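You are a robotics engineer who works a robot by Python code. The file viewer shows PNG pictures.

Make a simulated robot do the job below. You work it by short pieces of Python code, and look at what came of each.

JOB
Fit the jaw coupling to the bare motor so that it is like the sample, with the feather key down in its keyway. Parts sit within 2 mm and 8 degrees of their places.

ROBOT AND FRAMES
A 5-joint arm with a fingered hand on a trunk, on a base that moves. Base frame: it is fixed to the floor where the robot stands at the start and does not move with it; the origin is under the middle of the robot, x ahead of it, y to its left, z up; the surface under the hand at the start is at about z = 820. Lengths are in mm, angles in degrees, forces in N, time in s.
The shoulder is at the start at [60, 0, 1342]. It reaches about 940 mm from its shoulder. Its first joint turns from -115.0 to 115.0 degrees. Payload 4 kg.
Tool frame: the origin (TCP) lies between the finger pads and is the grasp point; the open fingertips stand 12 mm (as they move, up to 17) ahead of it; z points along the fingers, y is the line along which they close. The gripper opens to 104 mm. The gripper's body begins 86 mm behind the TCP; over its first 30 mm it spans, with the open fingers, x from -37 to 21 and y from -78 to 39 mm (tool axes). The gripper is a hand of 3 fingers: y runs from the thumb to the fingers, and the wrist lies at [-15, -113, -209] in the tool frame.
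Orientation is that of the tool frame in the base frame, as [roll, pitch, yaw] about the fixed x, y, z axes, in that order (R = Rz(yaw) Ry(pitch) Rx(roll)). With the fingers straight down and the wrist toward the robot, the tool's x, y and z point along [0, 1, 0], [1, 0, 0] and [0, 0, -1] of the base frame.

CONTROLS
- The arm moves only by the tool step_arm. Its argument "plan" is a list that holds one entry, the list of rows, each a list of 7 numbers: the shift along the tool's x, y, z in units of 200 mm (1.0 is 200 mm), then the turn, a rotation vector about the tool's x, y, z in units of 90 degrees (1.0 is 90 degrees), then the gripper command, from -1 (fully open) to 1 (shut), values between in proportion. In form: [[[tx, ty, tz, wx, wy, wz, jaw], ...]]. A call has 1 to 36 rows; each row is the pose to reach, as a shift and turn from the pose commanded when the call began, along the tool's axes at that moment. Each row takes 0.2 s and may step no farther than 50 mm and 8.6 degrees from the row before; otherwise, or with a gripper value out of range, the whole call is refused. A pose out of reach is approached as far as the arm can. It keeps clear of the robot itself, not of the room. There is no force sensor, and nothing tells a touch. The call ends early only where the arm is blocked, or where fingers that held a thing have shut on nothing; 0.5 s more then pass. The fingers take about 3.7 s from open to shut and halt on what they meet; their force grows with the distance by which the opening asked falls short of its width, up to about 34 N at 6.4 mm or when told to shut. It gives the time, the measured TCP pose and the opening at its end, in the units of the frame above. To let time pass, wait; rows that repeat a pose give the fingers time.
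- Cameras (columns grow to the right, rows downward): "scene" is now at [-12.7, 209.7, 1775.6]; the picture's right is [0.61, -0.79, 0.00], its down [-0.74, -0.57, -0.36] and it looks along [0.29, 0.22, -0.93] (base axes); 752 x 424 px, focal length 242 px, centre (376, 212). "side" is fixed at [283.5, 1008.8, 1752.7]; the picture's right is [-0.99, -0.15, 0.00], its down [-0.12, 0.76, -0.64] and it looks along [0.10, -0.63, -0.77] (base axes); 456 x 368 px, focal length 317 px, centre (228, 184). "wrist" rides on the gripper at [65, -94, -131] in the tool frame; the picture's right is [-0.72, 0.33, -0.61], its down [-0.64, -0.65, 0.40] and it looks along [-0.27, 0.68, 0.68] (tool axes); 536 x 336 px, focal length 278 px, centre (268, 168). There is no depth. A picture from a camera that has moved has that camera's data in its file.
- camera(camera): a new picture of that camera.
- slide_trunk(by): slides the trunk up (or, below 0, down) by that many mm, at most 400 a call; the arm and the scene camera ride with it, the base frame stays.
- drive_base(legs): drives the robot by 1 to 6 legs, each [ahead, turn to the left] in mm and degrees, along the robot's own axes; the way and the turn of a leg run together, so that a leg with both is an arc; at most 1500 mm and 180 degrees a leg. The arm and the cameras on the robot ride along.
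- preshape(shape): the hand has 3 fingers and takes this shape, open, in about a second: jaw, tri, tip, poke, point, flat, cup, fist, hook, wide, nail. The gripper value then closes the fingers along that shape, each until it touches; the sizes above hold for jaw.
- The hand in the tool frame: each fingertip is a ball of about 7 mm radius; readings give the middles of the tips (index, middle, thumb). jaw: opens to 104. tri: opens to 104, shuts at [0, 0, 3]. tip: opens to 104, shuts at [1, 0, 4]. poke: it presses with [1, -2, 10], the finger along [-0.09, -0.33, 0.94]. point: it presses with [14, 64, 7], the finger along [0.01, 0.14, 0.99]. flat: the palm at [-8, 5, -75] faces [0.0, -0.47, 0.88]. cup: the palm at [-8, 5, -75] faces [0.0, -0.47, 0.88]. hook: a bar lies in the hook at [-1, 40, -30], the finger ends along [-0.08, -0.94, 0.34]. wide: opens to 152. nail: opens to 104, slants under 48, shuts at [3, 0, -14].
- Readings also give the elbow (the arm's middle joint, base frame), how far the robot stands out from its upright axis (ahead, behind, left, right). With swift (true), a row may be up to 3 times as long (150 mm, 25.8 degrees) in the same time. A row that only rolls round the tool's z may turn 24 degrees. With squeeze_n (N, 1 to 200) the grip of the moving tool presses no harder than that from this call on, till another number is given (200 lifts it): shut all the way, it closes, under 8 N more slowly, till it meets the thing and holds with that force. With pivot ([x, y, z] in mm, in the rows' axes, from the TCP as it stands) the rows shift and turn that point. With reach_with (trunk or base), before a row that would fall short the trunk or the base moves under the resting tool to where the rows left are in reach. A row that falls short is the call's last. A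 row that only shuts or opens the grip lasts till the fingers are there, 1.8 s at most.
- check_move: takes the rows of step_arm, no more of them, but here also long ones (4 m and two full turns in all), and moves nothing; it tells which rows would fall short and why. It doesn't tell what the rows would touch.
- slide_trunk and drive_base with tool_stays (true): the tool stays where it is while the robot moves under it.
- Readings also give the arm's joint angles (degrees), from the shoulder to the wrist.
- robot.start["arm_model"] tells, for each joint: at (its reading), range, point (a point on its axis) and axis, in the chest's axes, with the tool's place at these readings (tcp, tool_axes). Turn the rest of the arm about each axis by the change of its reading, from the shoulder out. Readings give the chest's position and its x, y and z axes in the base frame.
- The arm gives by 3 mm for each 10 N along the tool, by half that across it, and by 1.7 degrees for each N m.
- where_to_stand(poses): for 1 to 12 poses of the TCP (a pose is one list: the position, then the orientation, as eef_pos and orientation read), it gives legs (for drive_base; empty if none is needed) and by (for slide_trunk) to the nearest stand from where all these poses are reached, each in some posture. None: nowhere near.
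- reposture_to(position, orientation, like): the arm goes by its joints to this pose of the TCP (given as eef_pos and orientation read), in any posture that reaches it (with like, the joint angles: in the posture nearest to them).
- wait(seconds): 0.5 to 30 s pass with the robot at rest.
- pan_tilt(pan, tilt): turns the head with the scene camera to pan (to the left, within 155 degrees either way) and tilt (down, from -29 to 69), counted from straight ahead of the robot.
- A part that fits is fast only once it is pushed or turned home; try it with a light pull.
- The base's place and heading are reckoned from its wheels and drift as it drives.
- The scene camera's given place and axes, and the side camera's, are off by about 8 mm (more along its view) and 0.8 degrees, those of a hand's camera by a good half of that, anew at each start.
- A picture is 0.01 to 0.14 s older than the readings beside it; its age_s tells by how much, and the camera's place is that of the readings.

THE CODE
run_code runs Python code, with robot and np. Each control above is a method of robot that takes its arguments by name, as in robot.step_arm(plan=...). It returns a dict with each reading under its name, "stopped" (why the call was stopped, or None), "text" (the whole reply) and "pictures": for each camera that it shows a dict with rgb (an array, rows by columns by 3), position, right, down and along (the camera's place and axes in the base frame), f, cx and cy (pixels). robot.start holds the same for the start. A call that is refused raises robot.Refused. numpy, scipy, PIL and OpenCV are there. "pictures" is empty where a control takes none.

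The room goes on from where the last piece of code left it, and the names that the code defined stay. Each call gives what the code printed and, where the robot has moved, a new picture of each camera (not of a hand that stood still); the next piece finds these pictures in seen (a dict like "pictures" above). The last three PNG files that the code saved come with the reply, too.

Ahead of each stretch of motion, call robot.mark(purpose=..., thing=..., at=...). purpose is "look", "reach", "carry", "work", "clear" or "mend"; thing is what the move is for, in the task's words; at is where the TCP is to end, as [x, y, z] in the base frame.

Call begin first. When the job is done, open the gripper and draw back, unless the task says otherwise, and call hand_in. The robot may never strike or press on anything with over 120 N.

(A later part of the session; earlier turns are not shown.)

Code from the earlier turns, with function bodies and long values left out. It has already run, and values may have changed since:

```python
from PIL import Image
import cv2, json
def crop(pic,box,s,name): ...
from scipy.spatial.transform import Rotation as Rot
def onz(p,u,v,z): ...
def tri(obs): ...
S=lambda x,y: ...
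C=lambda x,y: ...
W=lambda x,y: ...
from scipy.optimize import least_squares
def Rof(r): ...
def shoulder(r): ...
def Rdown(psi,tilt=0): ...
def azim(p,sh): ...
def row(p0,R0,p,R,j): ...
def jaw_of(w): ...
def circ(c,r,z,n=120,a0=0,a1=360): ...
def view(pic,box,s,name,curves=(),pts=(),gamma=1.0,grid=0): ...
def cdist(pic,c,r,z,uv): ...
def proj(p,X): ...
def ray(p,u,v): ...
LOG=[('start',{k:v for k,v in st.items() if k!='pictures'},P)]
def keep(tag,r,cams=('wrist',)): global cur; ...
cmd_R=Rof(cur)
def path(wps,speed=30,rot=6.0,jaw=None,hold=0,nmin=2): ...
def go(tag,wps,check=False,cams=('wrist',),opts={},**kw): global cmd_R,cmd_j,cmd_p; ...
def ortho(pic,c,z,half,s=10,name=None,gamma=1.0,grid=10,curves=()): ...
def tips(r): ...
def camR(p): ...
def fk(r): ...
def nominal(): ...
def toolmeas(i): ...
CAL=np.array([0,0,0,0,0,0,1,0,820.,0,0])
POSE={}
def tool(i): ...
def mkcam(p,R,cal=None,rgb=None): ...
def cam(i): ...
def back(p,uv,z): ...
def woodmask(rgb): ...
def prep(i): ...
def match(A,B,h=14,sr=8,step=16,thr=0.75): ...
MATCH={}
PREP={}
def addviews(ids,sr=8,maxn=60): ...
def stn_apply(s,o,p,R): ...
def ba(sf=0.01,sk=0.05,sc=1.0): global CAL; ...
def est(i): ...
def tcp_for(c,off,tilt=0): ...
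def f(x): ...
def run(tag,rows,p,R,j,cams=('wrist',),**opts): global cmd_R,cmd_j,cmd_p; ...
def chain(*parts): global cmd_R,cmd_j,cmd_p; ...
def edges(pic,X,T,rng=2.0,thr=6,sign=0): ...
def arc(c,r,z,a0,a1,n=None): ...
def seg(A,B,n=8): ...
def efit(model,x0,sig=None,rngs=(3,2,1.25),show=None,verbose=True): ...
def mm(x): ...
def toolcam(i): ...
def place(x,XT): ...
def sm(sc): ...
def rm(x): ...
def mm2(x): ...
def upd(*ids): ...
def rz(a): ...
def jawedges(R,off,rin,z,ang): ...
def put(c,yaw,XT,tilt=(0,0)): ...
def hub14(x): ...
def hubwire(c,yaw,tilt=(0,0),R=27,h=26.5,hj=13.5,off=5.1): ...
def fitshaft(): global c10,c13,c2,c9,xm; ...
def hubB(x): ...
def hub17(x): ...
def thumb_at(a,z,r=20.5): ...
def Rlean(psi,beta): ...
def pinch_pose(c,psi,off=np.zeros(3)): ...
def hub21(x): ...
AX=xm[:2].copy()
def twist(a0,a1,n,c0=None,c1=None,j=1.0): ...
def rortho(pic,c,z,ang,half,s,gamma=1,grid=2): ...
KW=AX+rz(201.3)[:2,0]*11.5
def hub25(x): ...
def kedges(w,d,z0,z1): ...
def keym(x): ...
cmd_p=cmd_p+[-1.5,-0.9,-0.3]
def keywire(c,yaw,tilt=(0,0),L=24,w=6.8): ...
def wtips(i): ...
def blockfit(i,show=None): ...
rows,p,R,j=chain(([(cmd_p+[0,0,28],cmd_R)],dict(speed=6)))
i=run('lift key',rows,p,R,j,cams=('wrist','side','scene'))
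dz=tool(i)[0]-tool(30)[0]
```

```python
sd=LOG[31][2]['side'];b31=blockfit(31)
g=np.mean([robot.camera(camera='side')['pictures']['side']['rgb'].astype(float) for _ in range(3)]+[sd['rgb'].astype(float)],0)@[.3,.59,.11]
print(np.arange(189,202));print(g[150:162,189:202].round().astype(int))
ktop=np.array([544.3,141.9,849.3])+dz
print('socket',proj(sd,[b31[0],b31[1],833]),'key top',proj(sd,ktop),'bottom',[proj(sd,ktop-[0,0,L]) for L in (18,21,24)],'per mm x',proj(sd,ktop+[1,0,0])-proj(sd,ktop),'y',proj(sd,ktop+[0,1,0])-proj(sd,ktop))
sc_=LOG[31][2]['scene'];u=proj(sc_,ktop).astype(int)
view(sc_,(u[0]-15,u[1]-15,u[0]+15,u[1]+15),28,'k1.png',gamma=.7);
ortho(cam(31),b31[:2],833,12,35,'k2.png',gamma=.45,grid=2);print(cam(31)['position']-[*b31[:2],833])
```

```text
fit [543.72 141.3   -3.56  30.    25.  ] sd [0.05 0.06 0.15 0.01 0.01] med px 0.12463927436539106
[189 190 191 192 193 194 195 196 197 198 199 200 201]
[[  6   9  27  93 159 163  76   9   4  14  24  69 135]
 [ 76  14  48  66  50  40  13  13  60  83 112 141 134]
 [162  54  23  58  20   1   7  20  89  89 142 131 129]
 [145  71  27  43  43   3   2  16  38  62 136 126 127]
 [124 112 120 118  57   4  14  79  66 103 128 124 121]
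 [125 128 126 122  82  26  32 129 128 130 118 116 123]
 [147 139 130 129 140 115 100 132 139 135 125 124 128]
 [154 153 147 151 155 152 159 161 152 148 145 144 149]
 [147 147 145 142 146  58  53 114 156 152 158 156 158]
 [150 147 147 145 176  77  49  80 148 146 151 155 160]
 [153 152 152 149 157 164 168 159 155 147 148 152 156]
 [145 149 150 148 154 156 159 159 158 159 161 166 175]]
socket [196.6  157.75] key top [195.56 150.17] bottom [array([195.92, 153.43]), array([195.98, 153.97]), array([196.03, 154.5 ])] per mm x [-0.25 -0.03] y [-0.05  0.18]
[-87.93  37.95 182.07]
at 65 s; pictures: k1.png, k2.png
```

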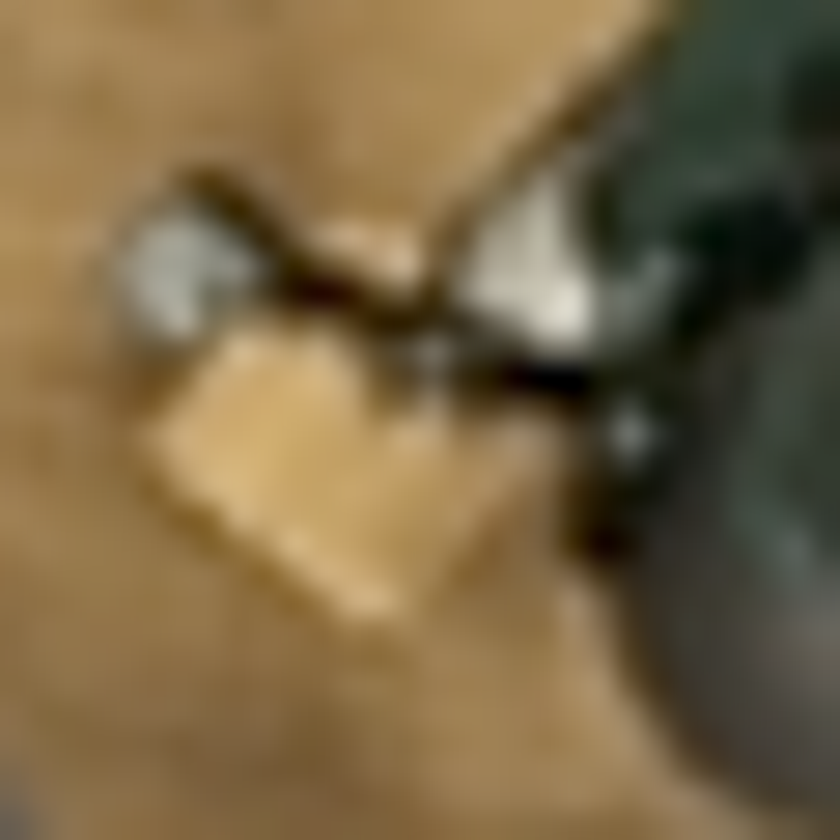

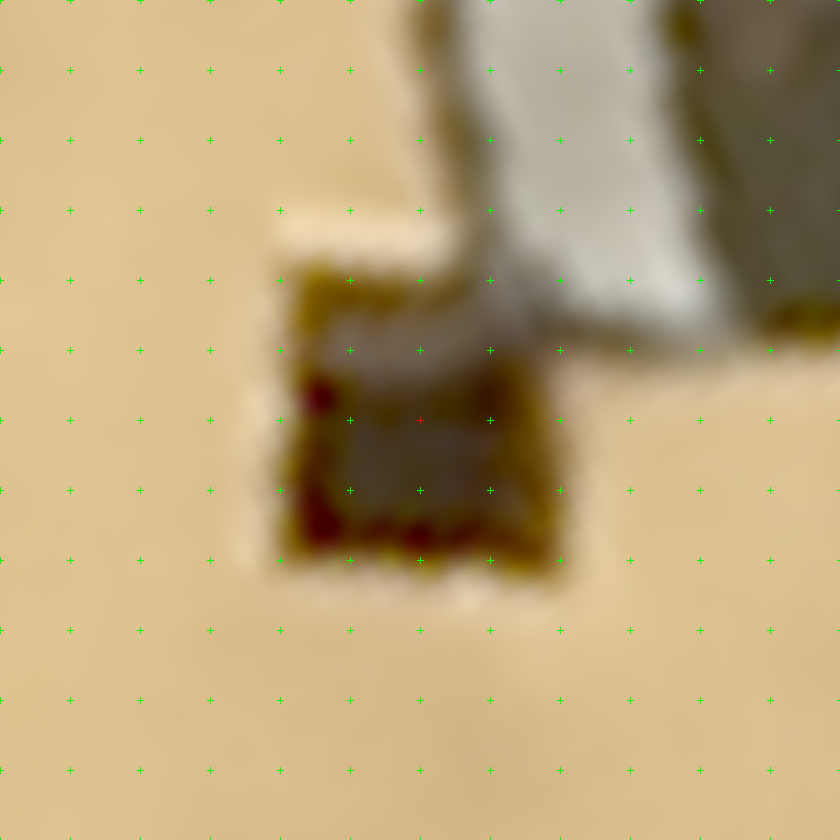

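```python
p31,R31=tool(31)
KT=R31.T@(ktop-p31);KB=R31.T@(ktop+[-0.2,-0.4,-23]-p31);print(KT,KB)
SLOT=KW+rz(21.3)[:2,1]*0.45;print(SLOT)
cmd_p=cmd_p+[0.6,0.3,-0.6]
ph,Rh,b=pinch_pose([*SLOT,966.3+22],15.7,KB);print(ph,b)
rows,p,R,j=chain(([pinch_pose([520,147,945],1.5,KB)[:2],pinch_pose([440,163,1003],7,KB)[:2],pinch_pose([365,177,1003],14.5,KB)[:2],(ph,Rh)],dict(speed=22)))
print(robot.check_move(plan=[rows])['text'])
i=run('key over slot',rows,p,R,j,cams=('wrist','side'))
upd(i);print(tool(i)[0]);print(wtips(i))
p_,R_=tool(i);print('key bottom',p_+R_@KB)
Image.fromarray(np.hstack([view(cam(k),(205,185,290,275),8,None,gamma=.6) for k in (31,32)])).save('k1.png')
Image.fromarray(np.hstack([rortho(cam(k),SLOT,965.5,21.3,10,30,gamma=.7) for k in (27,32)])).save('k2.png')
```

```text
[ 1.22 -2.83 -0.58] [-3.29 -2.9  21.97]
[349.44 180.29]
[ 352.31  180.79 1010.52] 9.276901972309712
every row is in reach
fingertips at the last pose, as now bent (base frame): [[360.0, 185.0, 1007.0], [356.0, 163.0, 1067.0], [342.0, 179.0, 1008.0]]
32 key over slot t 69.0 pos [352.8, 180.9, 1011.5] ori [-179.8, -9.3, 105.6] w 3.5 stopped None
   q [-27.6, 67.5, 0.0, 135.6, 0.0, -61.0, 15.1] chest [0.0, 0.1, 1461.2] base [1.6, -3.3, -0.1] tips [[1.2, 6.6, 3.3], [-9.0, -3.0, -57.9], [0.1, -12.0, 3.3]]
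   rows 17 est [ 352.85  180.39 1011.71] err [ 0.53 -0.4   1.19] [-0.12  0.13 -0.07]
{(0, 32): 40, (1, 32): 40, (2, 32): 40, (3, 32): 4, (9, 32): 40, (12, 32): 40, (13, 32): 40, (14, 32): 39, (15, 32): 22, (16, 32): 11, (17, 32): 40, (19, 32): 40, (20, 32): 40, (21, 32): 40, (22, 32): 40, (24, 32): 40, (25, 32): 40, (27, 32): 40, (28, 32): 40, (29, 32): 40, (30, 32): 40, (31, 32): 40}
cal [-2.979, 1.571, 0.911, 0.283, 0.13, 0.45, 1.0, 0.0, 820.936, -0.119, 0.019] 
sd [0.332, 0.446, 0.6, 0.046, 0.041, 0.047, 0.0, 0.0, 0.71, 0.151, 0.123] 
med err 0.07089898178154976 tips [[0.8, 0.2], [-0.3, 0.8], [1.1, 0.7], [0.2, -0.5]] {0: array([0., 0., 0.])}
last pose corr [[ 0.09 -0.1   1.04  0.06 -0.06  0.07]
 [-0.12 -0.19  0.83  0.01 -0.03  0.03]
 [-0.71 -0.44  0.11 -0.01  0.04  0.01]
 [ 0.14 -0.18 -1.18  0.   -0.01 -0.03]]
[ 352.85  180.34 1010.31]
[[ 358.74  183.76 1007.22]
 [ 354.98  162.1  1066.03]
 [ 341.12  177.72 1007.1 ]]
key bottom [349.93 179.8  988.1 ]
at 69 s; pictures: scene, wrist, side, k1.png, k2.png
```

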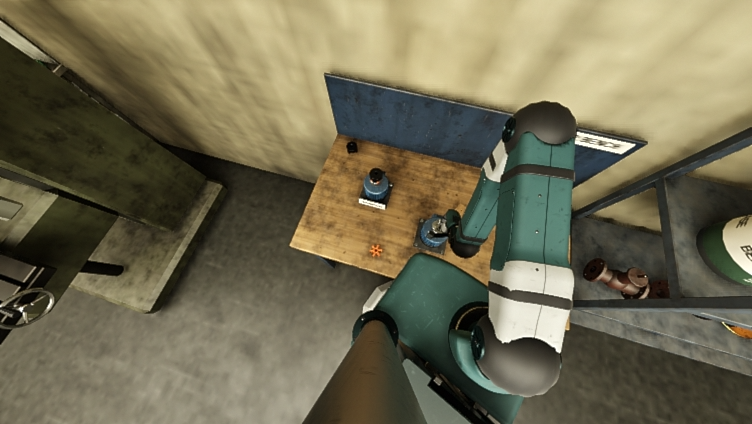

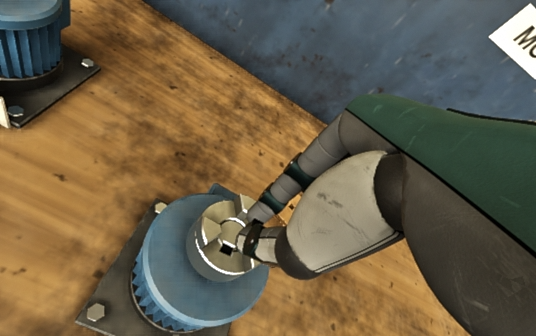

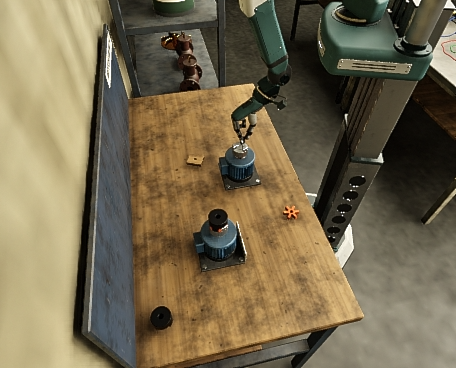

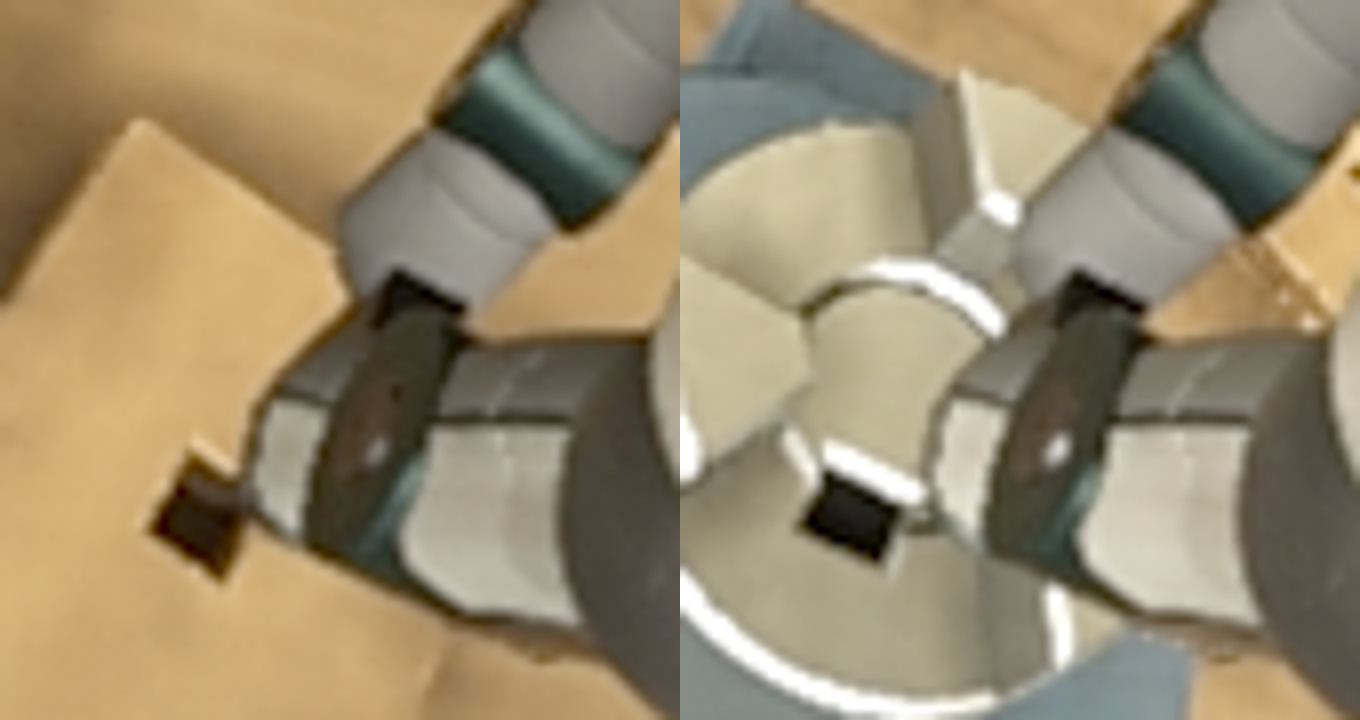

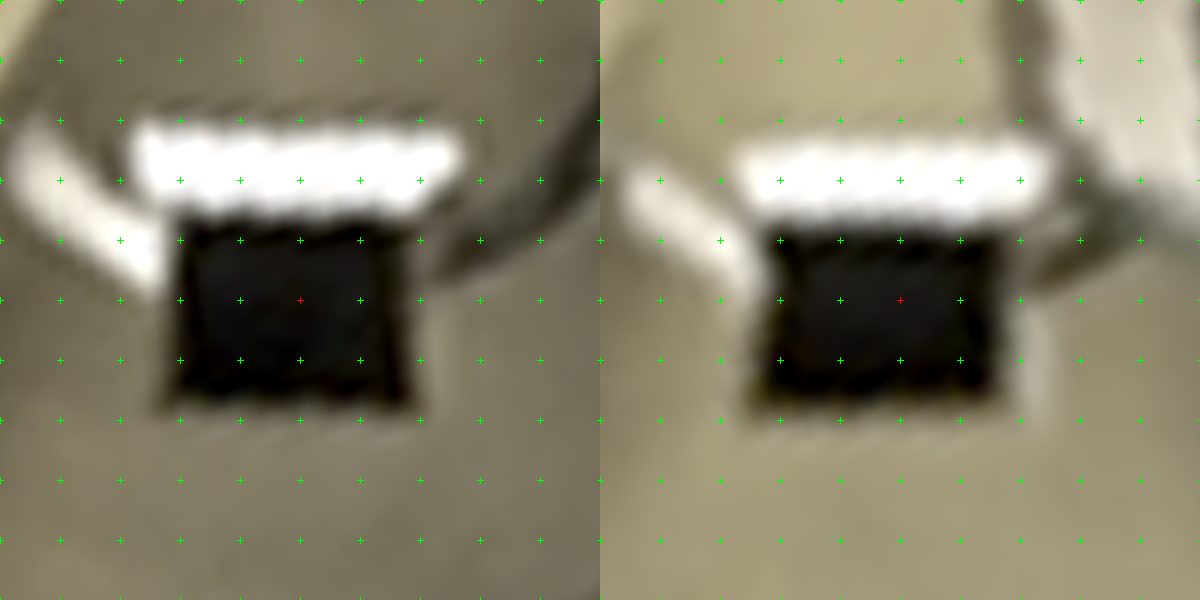

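```python
TGT=np.array([349.39,180.7])
def drop(*ks):
    for k in ks:
        PREP.pop(k,None)
        for m in [m for m in MATCH if k in m]: MATCH.pop(m)
def locate(i,refs=None,sr=8):
    """pose of view i against the views already fitted, all else fixed"""
    A=prep(i);p0,R0=tool(i);X=[];U=[]
    for k in (refs or list(PREP)):
        if k==i: continue
        m=match(PREP[k],A,sr=sr)
        if len(m)>=3: X.append(back(cam(k),m[:,:2],CAL[8]));U.append(m[:,2:])
    X=np.vstack(X);U=np.vstack(U)
    g=lambda x:(p0+x[:3],Rot.from_rotvec(x[3:],degrees=True).as_matrix()@R0)
    s=least_squares(lambda x:np.r_[(proj(mkcam(*g(x)),X)-U).ravel()/.35,x/[.7,.7,.7,.1,.1,.1]],np.zeros(6),loss='soft_l1')
    POSE[i]=g(s.x);print('locate',i,len(X),s.x,'tcp',POSE[i][0]);return POSE[i]
kb_=p_+R_@KB
rows,p,R,j=chain(([(cmd_p+[*(TGT-kb_[:2]),969.5-kb_[2]],cmd_R)],dict(speed=5)))
i=run('key near slot',rows,p,R,j,cams=('wrist','side'))
p_,R_=locate(i);print('key bottom',p_+R_@KB)
Image.fromarray(np.hstack([view(cam(k),(205,185,290,275),8,None,gamma=.6) for k in (32,33)])).save('k1.png')
view(LOG[i][2]['side'],(222,125,260,165),22,'k2.png');
```

```text
33 key near slot t 70.3 pos [354.9, 181.5, 992.6] ori [-179.8, -9.3, 105.6] w 3.5 stopped None
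   q [-27.9, 70.9, 0.0, 132.9, 0.0, -61.6, 15.4] chest [0.0, -0.1, 1461.2] base [1.6, -3.3, -0.1] tips [[1.2, 6.6, 3.3], [-9.0, -3.0, -57.9], [0.1, -12.0, 3.3]]
   rows 5 est [353.53 181.84 993.36] err [1.75 0.15 1.44] [ 0.    0.18 -0.05]
locate 33 4112 [-0.89  0.41 -0.98  0.    0.02  0.01] tcp [353.06 182.2  992.19]
key bottom [350.11 181.7  969.98]
at 70 s; pictures: scene, wrist, side, k1.png, k2.png
```

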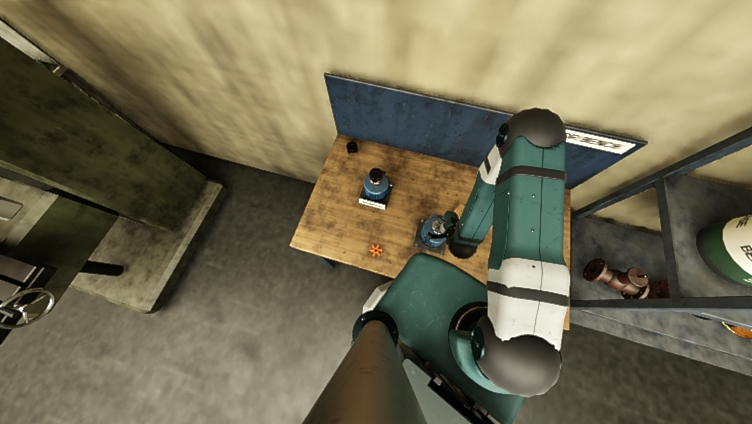

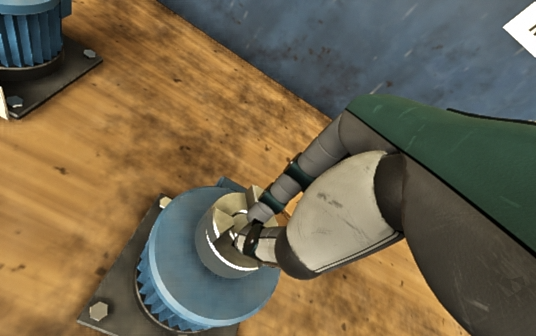

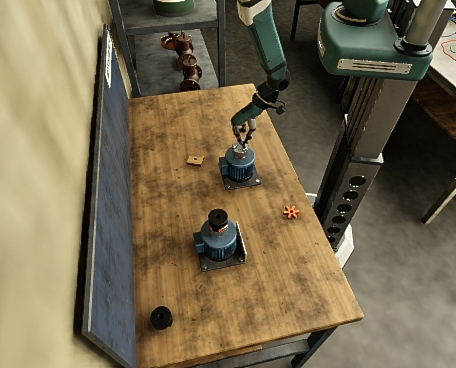

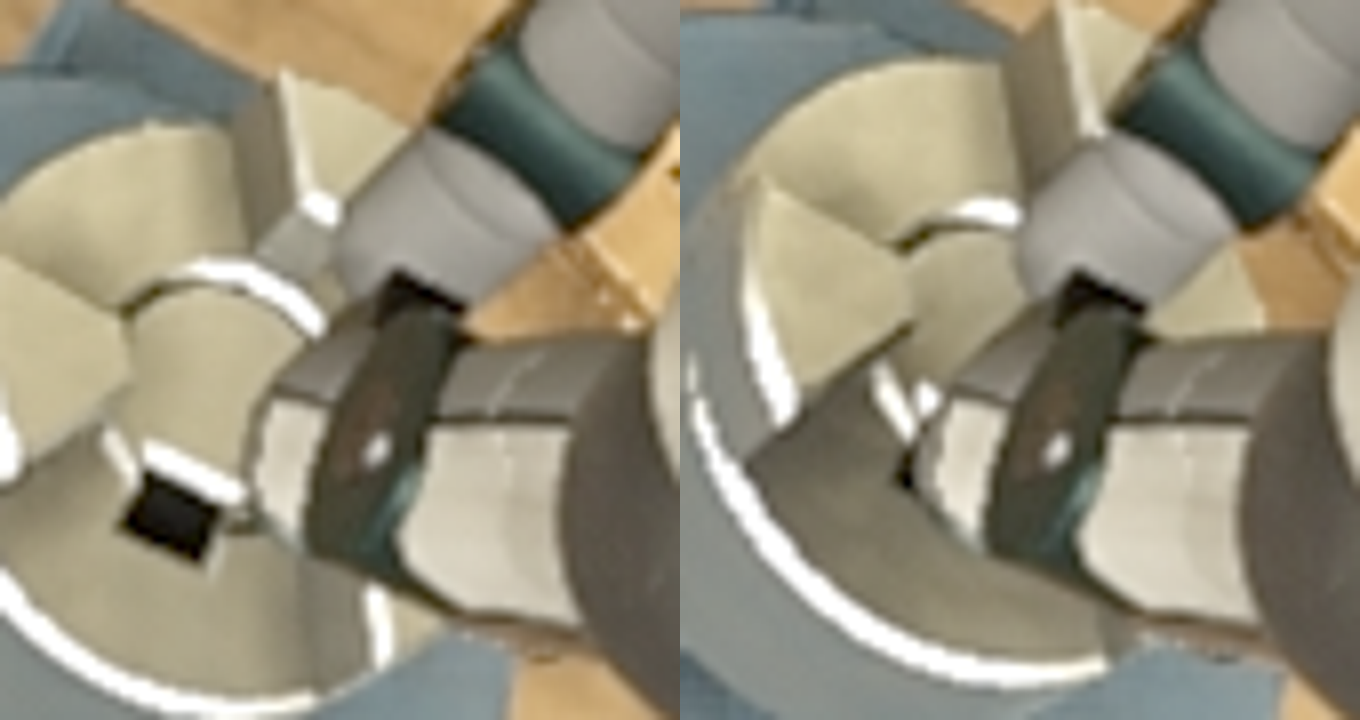

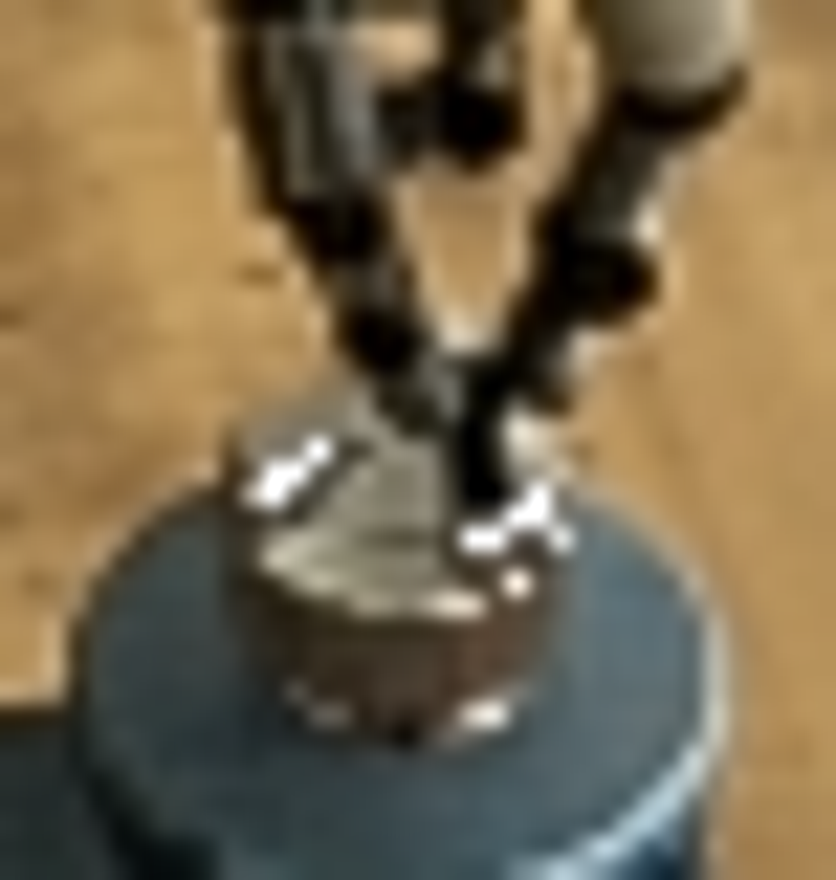

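```python
kb_=p_+R_@KB;d=(TGT-kb_[:2])*0.8
rows,p,R,j=chain(([(cmd_p+[*d,-1.5],cmd_R),(cmd_p+[*d,-7.5],cmd_R)],dict(speed=1.5)))
i=run('key enters',rows,p,R,j,cams=('wrist','side'))
p_,R_=locate(i);print('key bottom',p_+R_@KB)
Image.fromarray(np.hstack([view(cam(k),(205,185,290,275),8,None,gamma=.6) for k in (i-1,i)])).save('k1.png')
Image.fromarray(np.hstack([view(LOG[k][2]['side'],(222,125,260,165),18,None) for k in (i-1,i)])).save('k2.png')
```

```text
34 key enters t 71.9 pos [352.6, 181.5, 986.9] ori [-179.8, -9.2, 105.6] w 3.7 stopped None
   q [-27.8, 72.2, 0.0, 132.1, 0.0, -62.1, 15.3] chest [0.0, -0.1, 1461.3] base [1.6, -3.3, -0.1] tips [[1.2, 6.6, 3.3], [-8.9, -2.2, -59.0], [1.3, -12.0, 2.5]]
   rows 7 est [352.46 181.13 987.13] err [1.26 0.23 2.7 ] [-0.07  0.12 -0.04]
locate 34 4058 [-0.56 -0.31 -1.45  0.05  0.04 -0.04] tcp [352.22 181.   985.64]
key bottom [349.28 180.49 963.43]
at 72 s; pictures: scene, wrist, side, k1.png, k2.png
```

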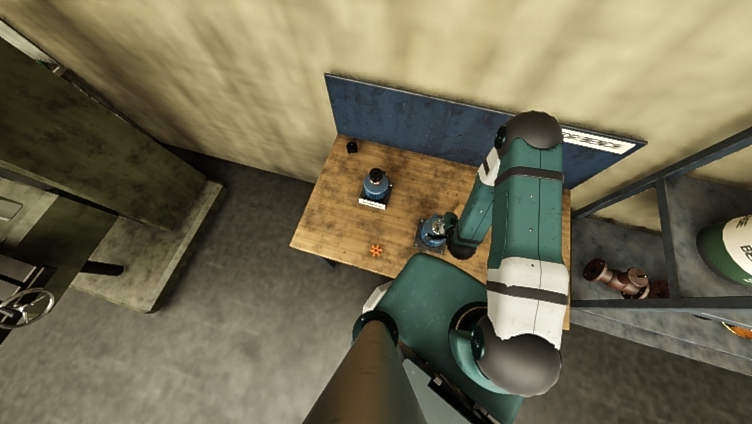

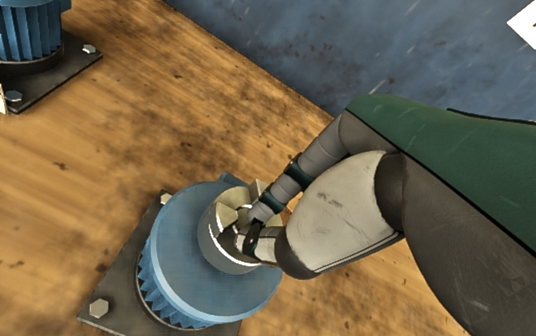

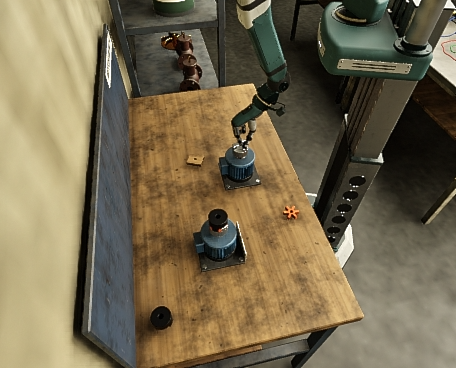

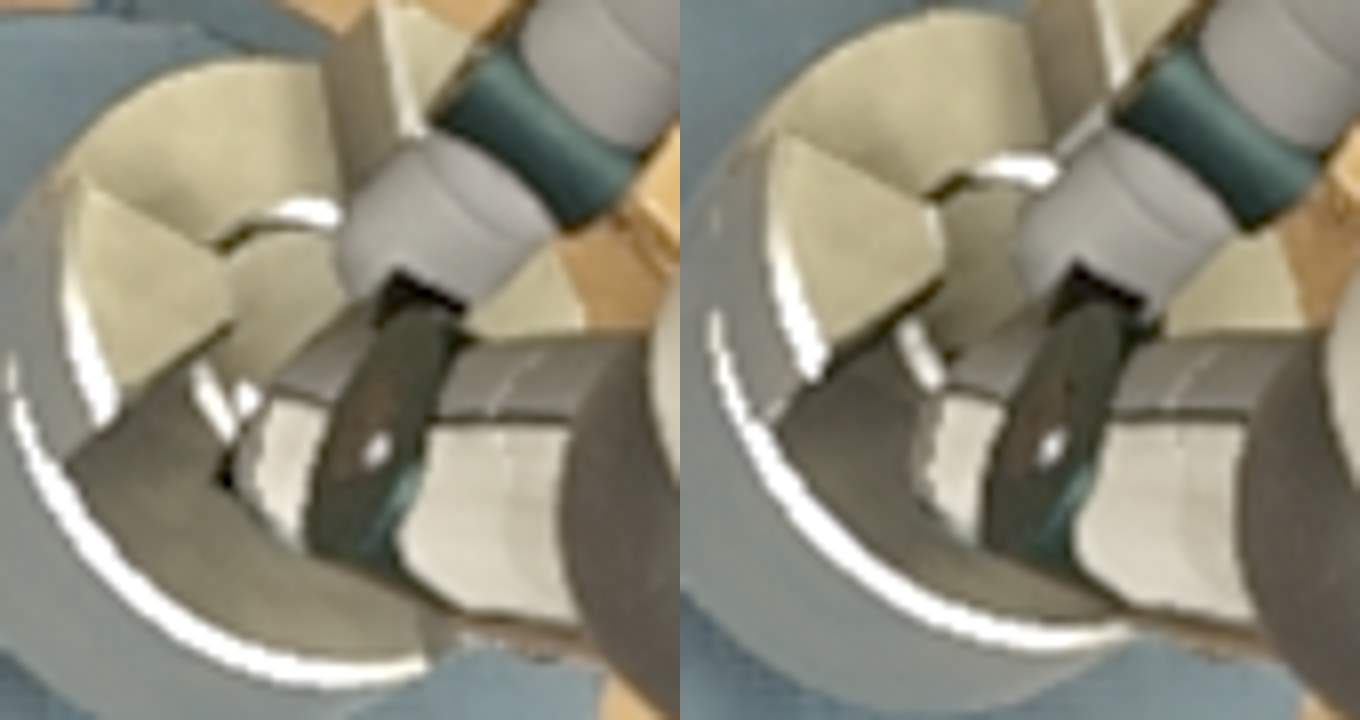

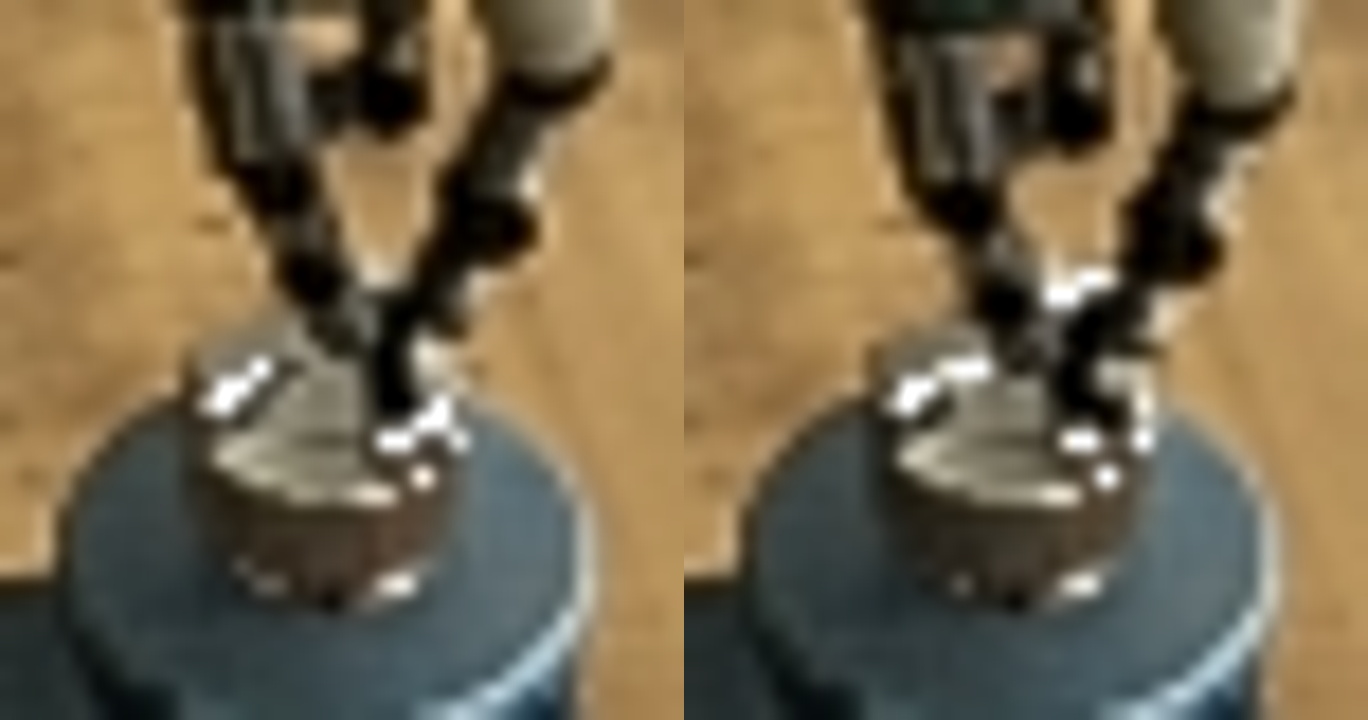

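```python
ims=[]
for k in (33,34):
    p_,R_=tool(k);t=p_+R_@KT;ims.append(rortho(cam(k),t,t[2],21.3,9,38,gamma=.5))
Image.fromarray(np.hstack(ims)).save('k1.png')
for k in (32,33,34):
    c25=cam(k);efit(lambda x:[hub25(x)[n] for n in (0,1,3)],[*AX,940.4,201],sig=[9,9,.01,9])
a=LOG[33][2]['wrist']['rgb'];b_=LOG[34][2]['wrist']['rgb']
def shift(a,b,box):
    x0,y0,x1,y1=box;A=cv2.cvtColor(a,cv2.COLOR_RGB2GRAY).astype(np.float32);B=cv2.cvtColor(b,cv2.COLOR_RGB2GRAY).astype(np.float32)
    M=np.array([[1,0,x0],[0,1,y0]],np.float32);cc,M=cv2.findTransformECC(A[y0:y1,x0:x1].copy(),B,M,cv2.MOTION_TRANSLATION,(3,100,1e-5),None,1);return (M[:,2]-[x0,y0]).round(2),round(cc,3)
print('thumb',shift(a,b_,(240,232,262,252)),'index',shift(a,b_,(262,192,276,206)),'key',shift(a,b_,(250,214,262,223)))
Image.fromarray(np.hstack([rortho(cam(k),SLOT,965.5,21.3,16,20,gamma=.7) for k in (33,34)])).save('k2.png')
```

```text
fit [360.8  184.77 940.4  202.27] sd [0.25 0.09 0.01 0.69] med px 0.1851454307806232
fit [360.24 184.78 940.4  200.84] sd [0.14 0.07 0.01 0.33] med px 0.0183470396609143
fit [360.05 184.61 940.4  200.96] sd [0.14 0.08 0.01 0.32] med px 0.07689969090507402
thumb (array([-0.63, -0.47]), 0.992) index (array([-0.19, -0.14]), 0.995) key (array([-0.2 , -0.79]), 0.995)
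at 72 s; pictures: k1.png, k2.png
```

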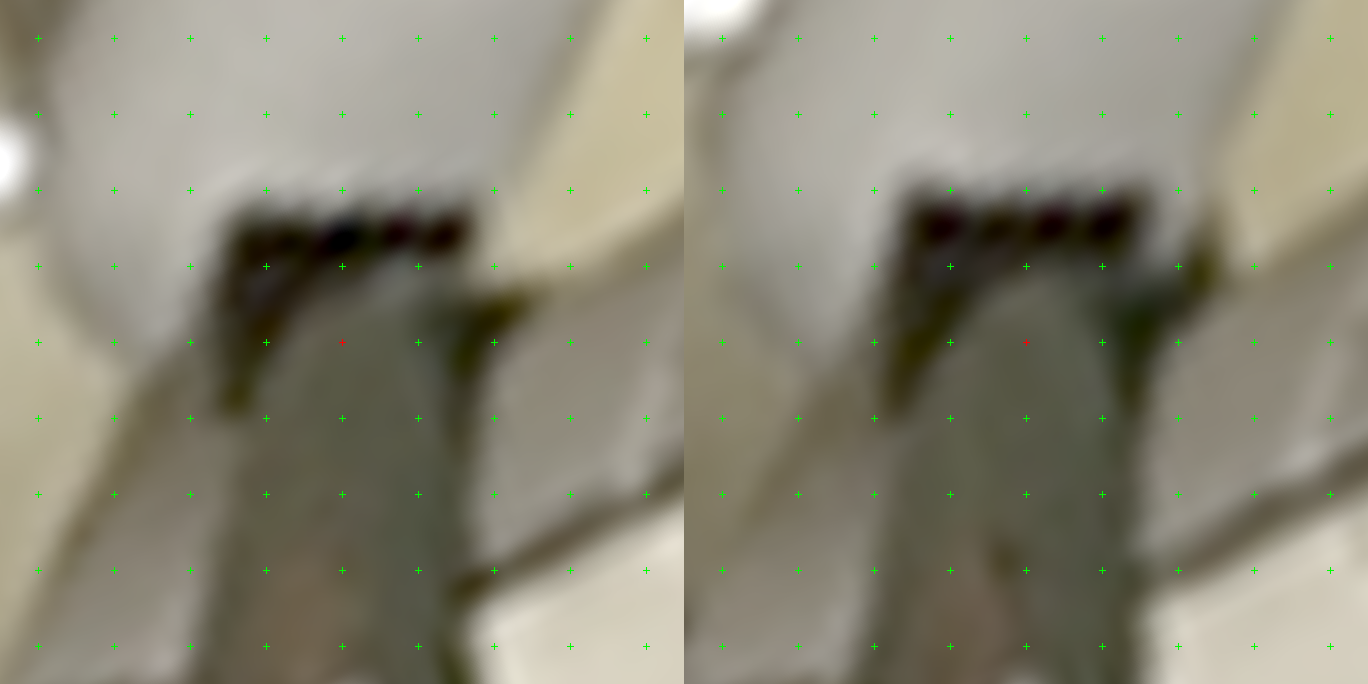

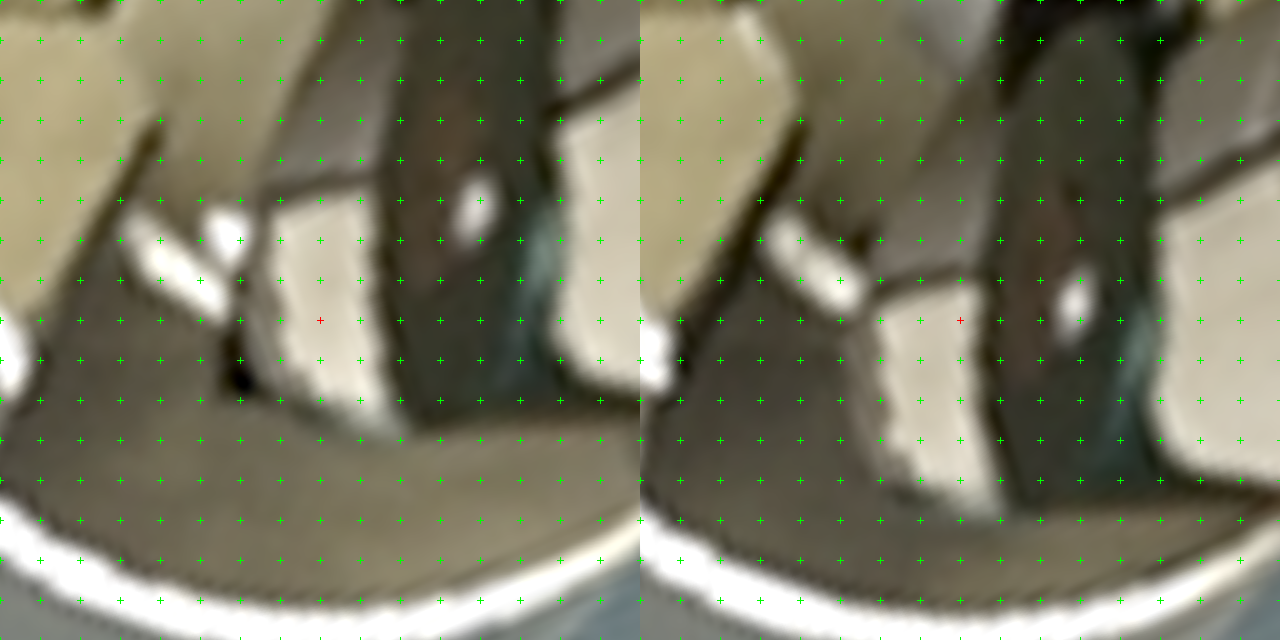

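```python
rows,p,R,j=chain(([(cmd_p+[0.15,0.3,-3],cmd_R)],dict(speed=1.2)))
i=run('key enters 2',rows,p,R,j,cams=('wrist','side'))
p_,R_=locate(i);print('key bottom',p_+R_@KB)
b_=LOG[i][2]['wrist']['rgb']
print('thumb',shift(a,b_,(240,232,262,252)),'index',shift(a,b_,(262,192,276,206)),'key',shift(a,b_,(250,214,262,223)))
c25=cam(i);efit(lambda x:[hub25(x)[n] for n in (0,1,3)],[*AX,940.4,201],sig=[9,9,.01,9])
Image.fromarray(np.hstack([view(cam(k),(205,185,290,275),8,None,gamma=.6) for k in (i-1,i)])).save('k1.png')
Image.fromarray(np.hstack([view(LOG[k][2]['side'],(222,125,260,165),18,None) for k in (i-1,i)])).save('k2.png')
```

```text
35 key enters 2 t 73.0 pos [352.9, 183.0, 981.1] ori [-179.8, -9.2, 105.6] w 3.7 stopped None
   q [-27.8, 72.8, 0.0, 131.5, 0.0, -62.1, 15.3] chest [0.1, 0.0, 1461.1] base [1.6, -3.3, -0.1] tips [[1.1, 5.8, 3.9], [-8.9, -2.2, -59.0], [1.3, -12.0, 2.5]]
   rows 4 est [352.86 182.05 982.27] err [1.51 0.86 0.85] [-0.11  0.19 -0.03]
locate 35 4032 [-0.36 -1.02 -0.04  0.07  0.02 -0.03] tcp [352.68 181.5  981.64]
key bottom [349.72 180.98 959.44]
thumb (array([-0.86, -0.37]), 0.994) index (array([-0.24,  0.02]), 0.995) key (array([ 0.22, -1.23]), 0.994)
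fit [359.68 184.48 940.4  200.68] sd [0.14 0.07 0.01 0.32] med px 0.075462976974483
at 73 s; pictures: scene, wrist, side, k1.png, k2.png
```

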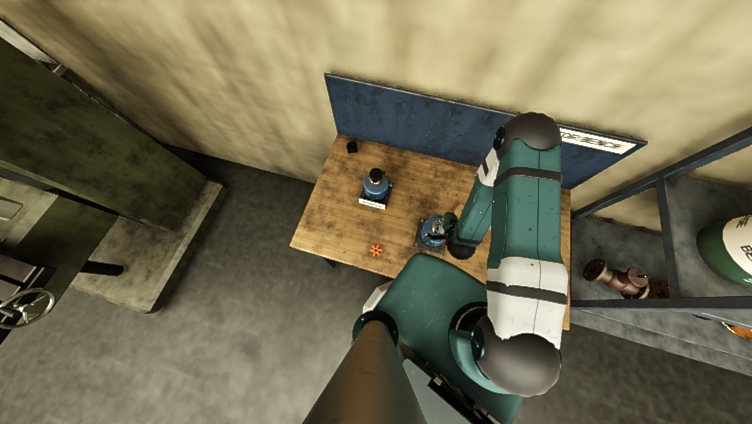

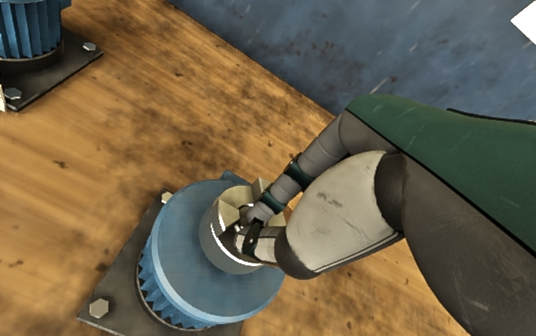

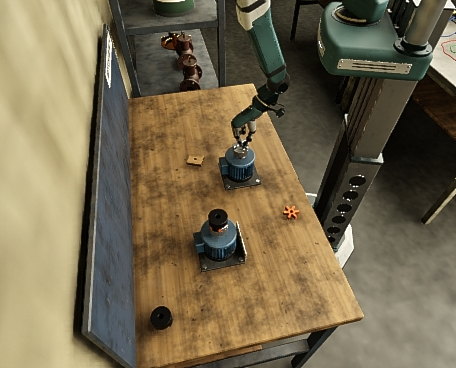

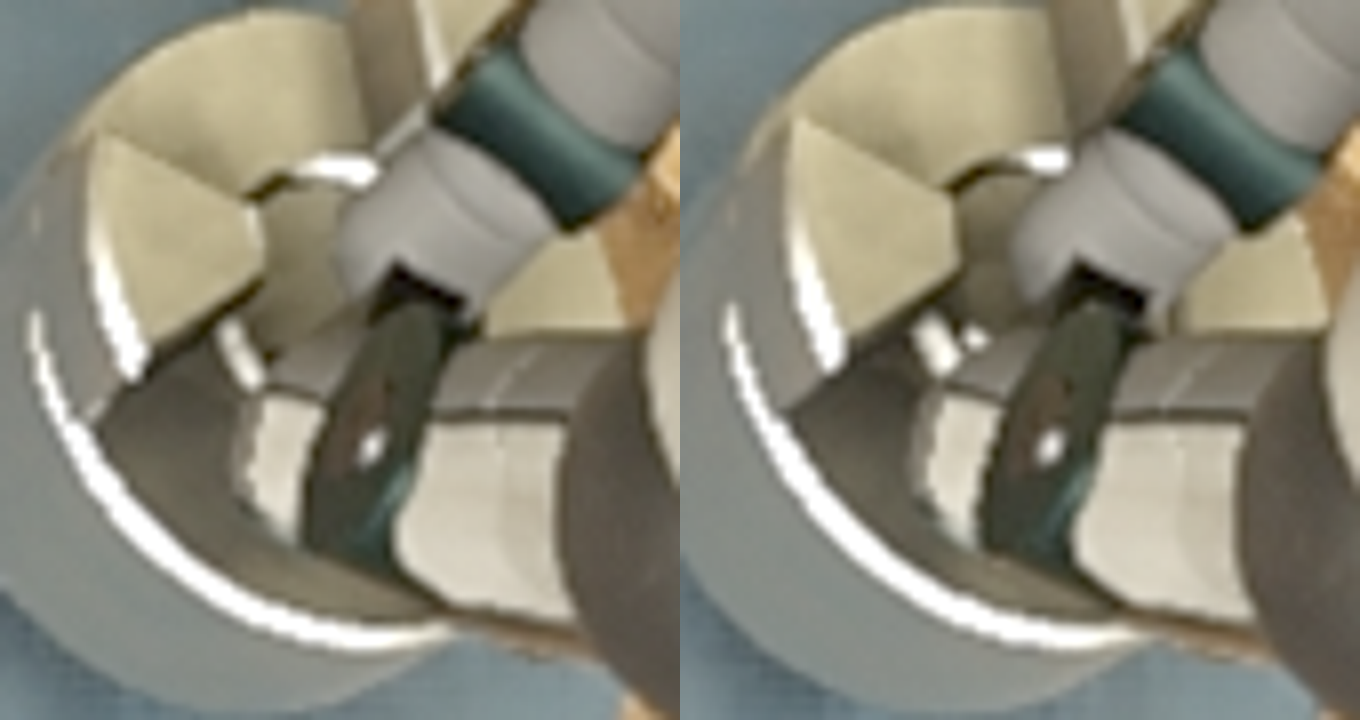

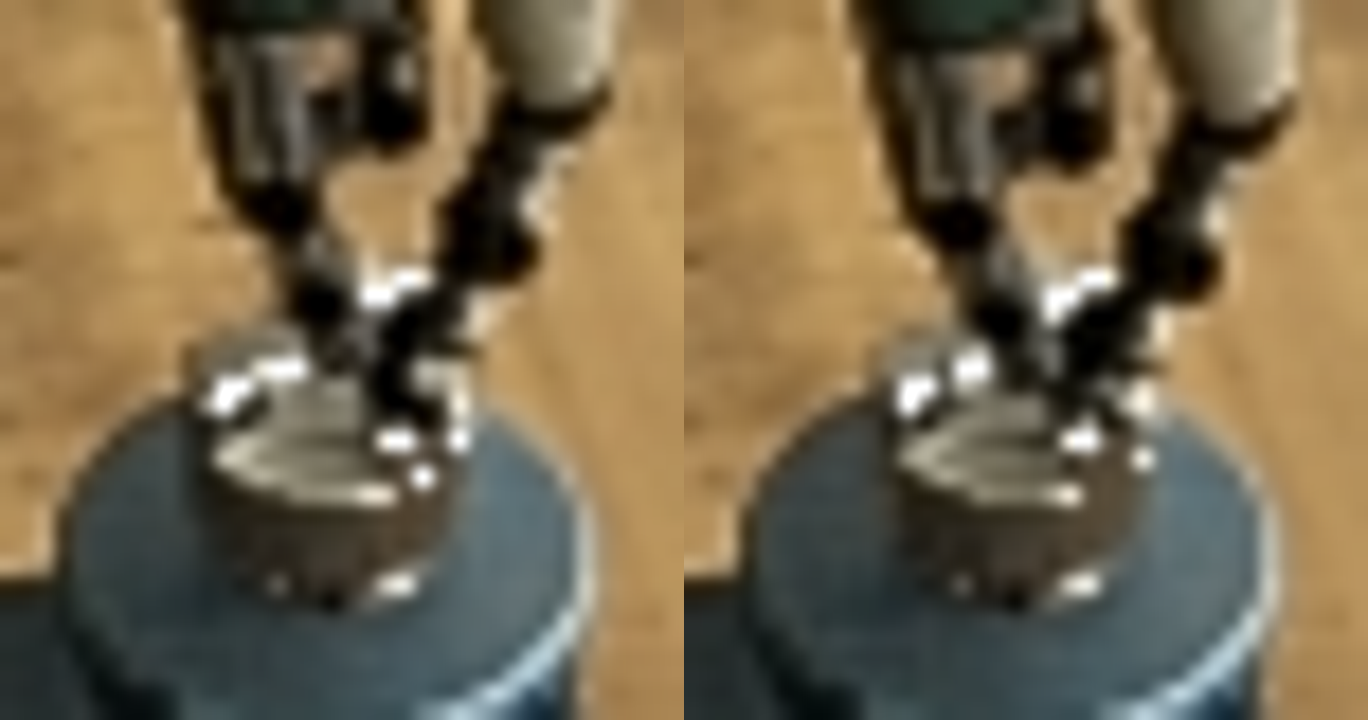

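```python
rows,p,R,j=chain(([(cmd_p+[-0.35,-0.15,-4.2],cmd_R)],dict(speed=1.5)))
rows.append(rows[-1][:6]+[jaw_of(16)])
i=run('key released',rows,p,R,jaw_of(16),cams=('wrist','side'))
p_,R_=locate(i);print('key bottom',p_+R_@KB)
c25=cam(i);efit(lambda x:[hub25(x)[n] for n in (0,1,3)],[*AX,940.4,201],sig=[9,9,.01,9])
Image.fromarray(np.hstack([view(cam(k),(205,185,290,275),8,None,gamma=.6) for k in (i-1,i)])).save('k1.png')
Image.fromarray(np.hstack([view(LOG[k][2]['side'],(222,125,260,165),18,None) for k in (i-1,i)])).save('k2.png')
```

```text
36 key released t 75.0 pos [351.7, 181.0, 978.0] ori [-179.8, -9.2, 105.6] w 15.5 stopped None
   q [-27.8, 73.6, 0.0, 131.0, 0.0, -62.4, 15.3] chest [-0.2, -0.1, 1461.2] base [1.6, -3.3, -0.1] tips [[0.2, 13.8, 3.7], [-8.0, -3.9, -50.3], [-0.9, -16.0, 3.4]]
   rows 5 est [351.44 181.03 978.94] err [ 0.45 -0.01  1.72] [-0.1   0.19  0.01]
locate 36 4019 [ 0.07 -0.13 -0.76  0.08 -0.01 -0.06] tcp [351.46 181.09 977.87]
key bottom [348.52 180.58 955.66]
fit [359.75 184.53 940.4  200.48] sd [0.15 0.07 0.01 0.32] med px 0.11356929784590834
at 75 s; pictures: scene, wrist, side, k1.png, k2.png
```

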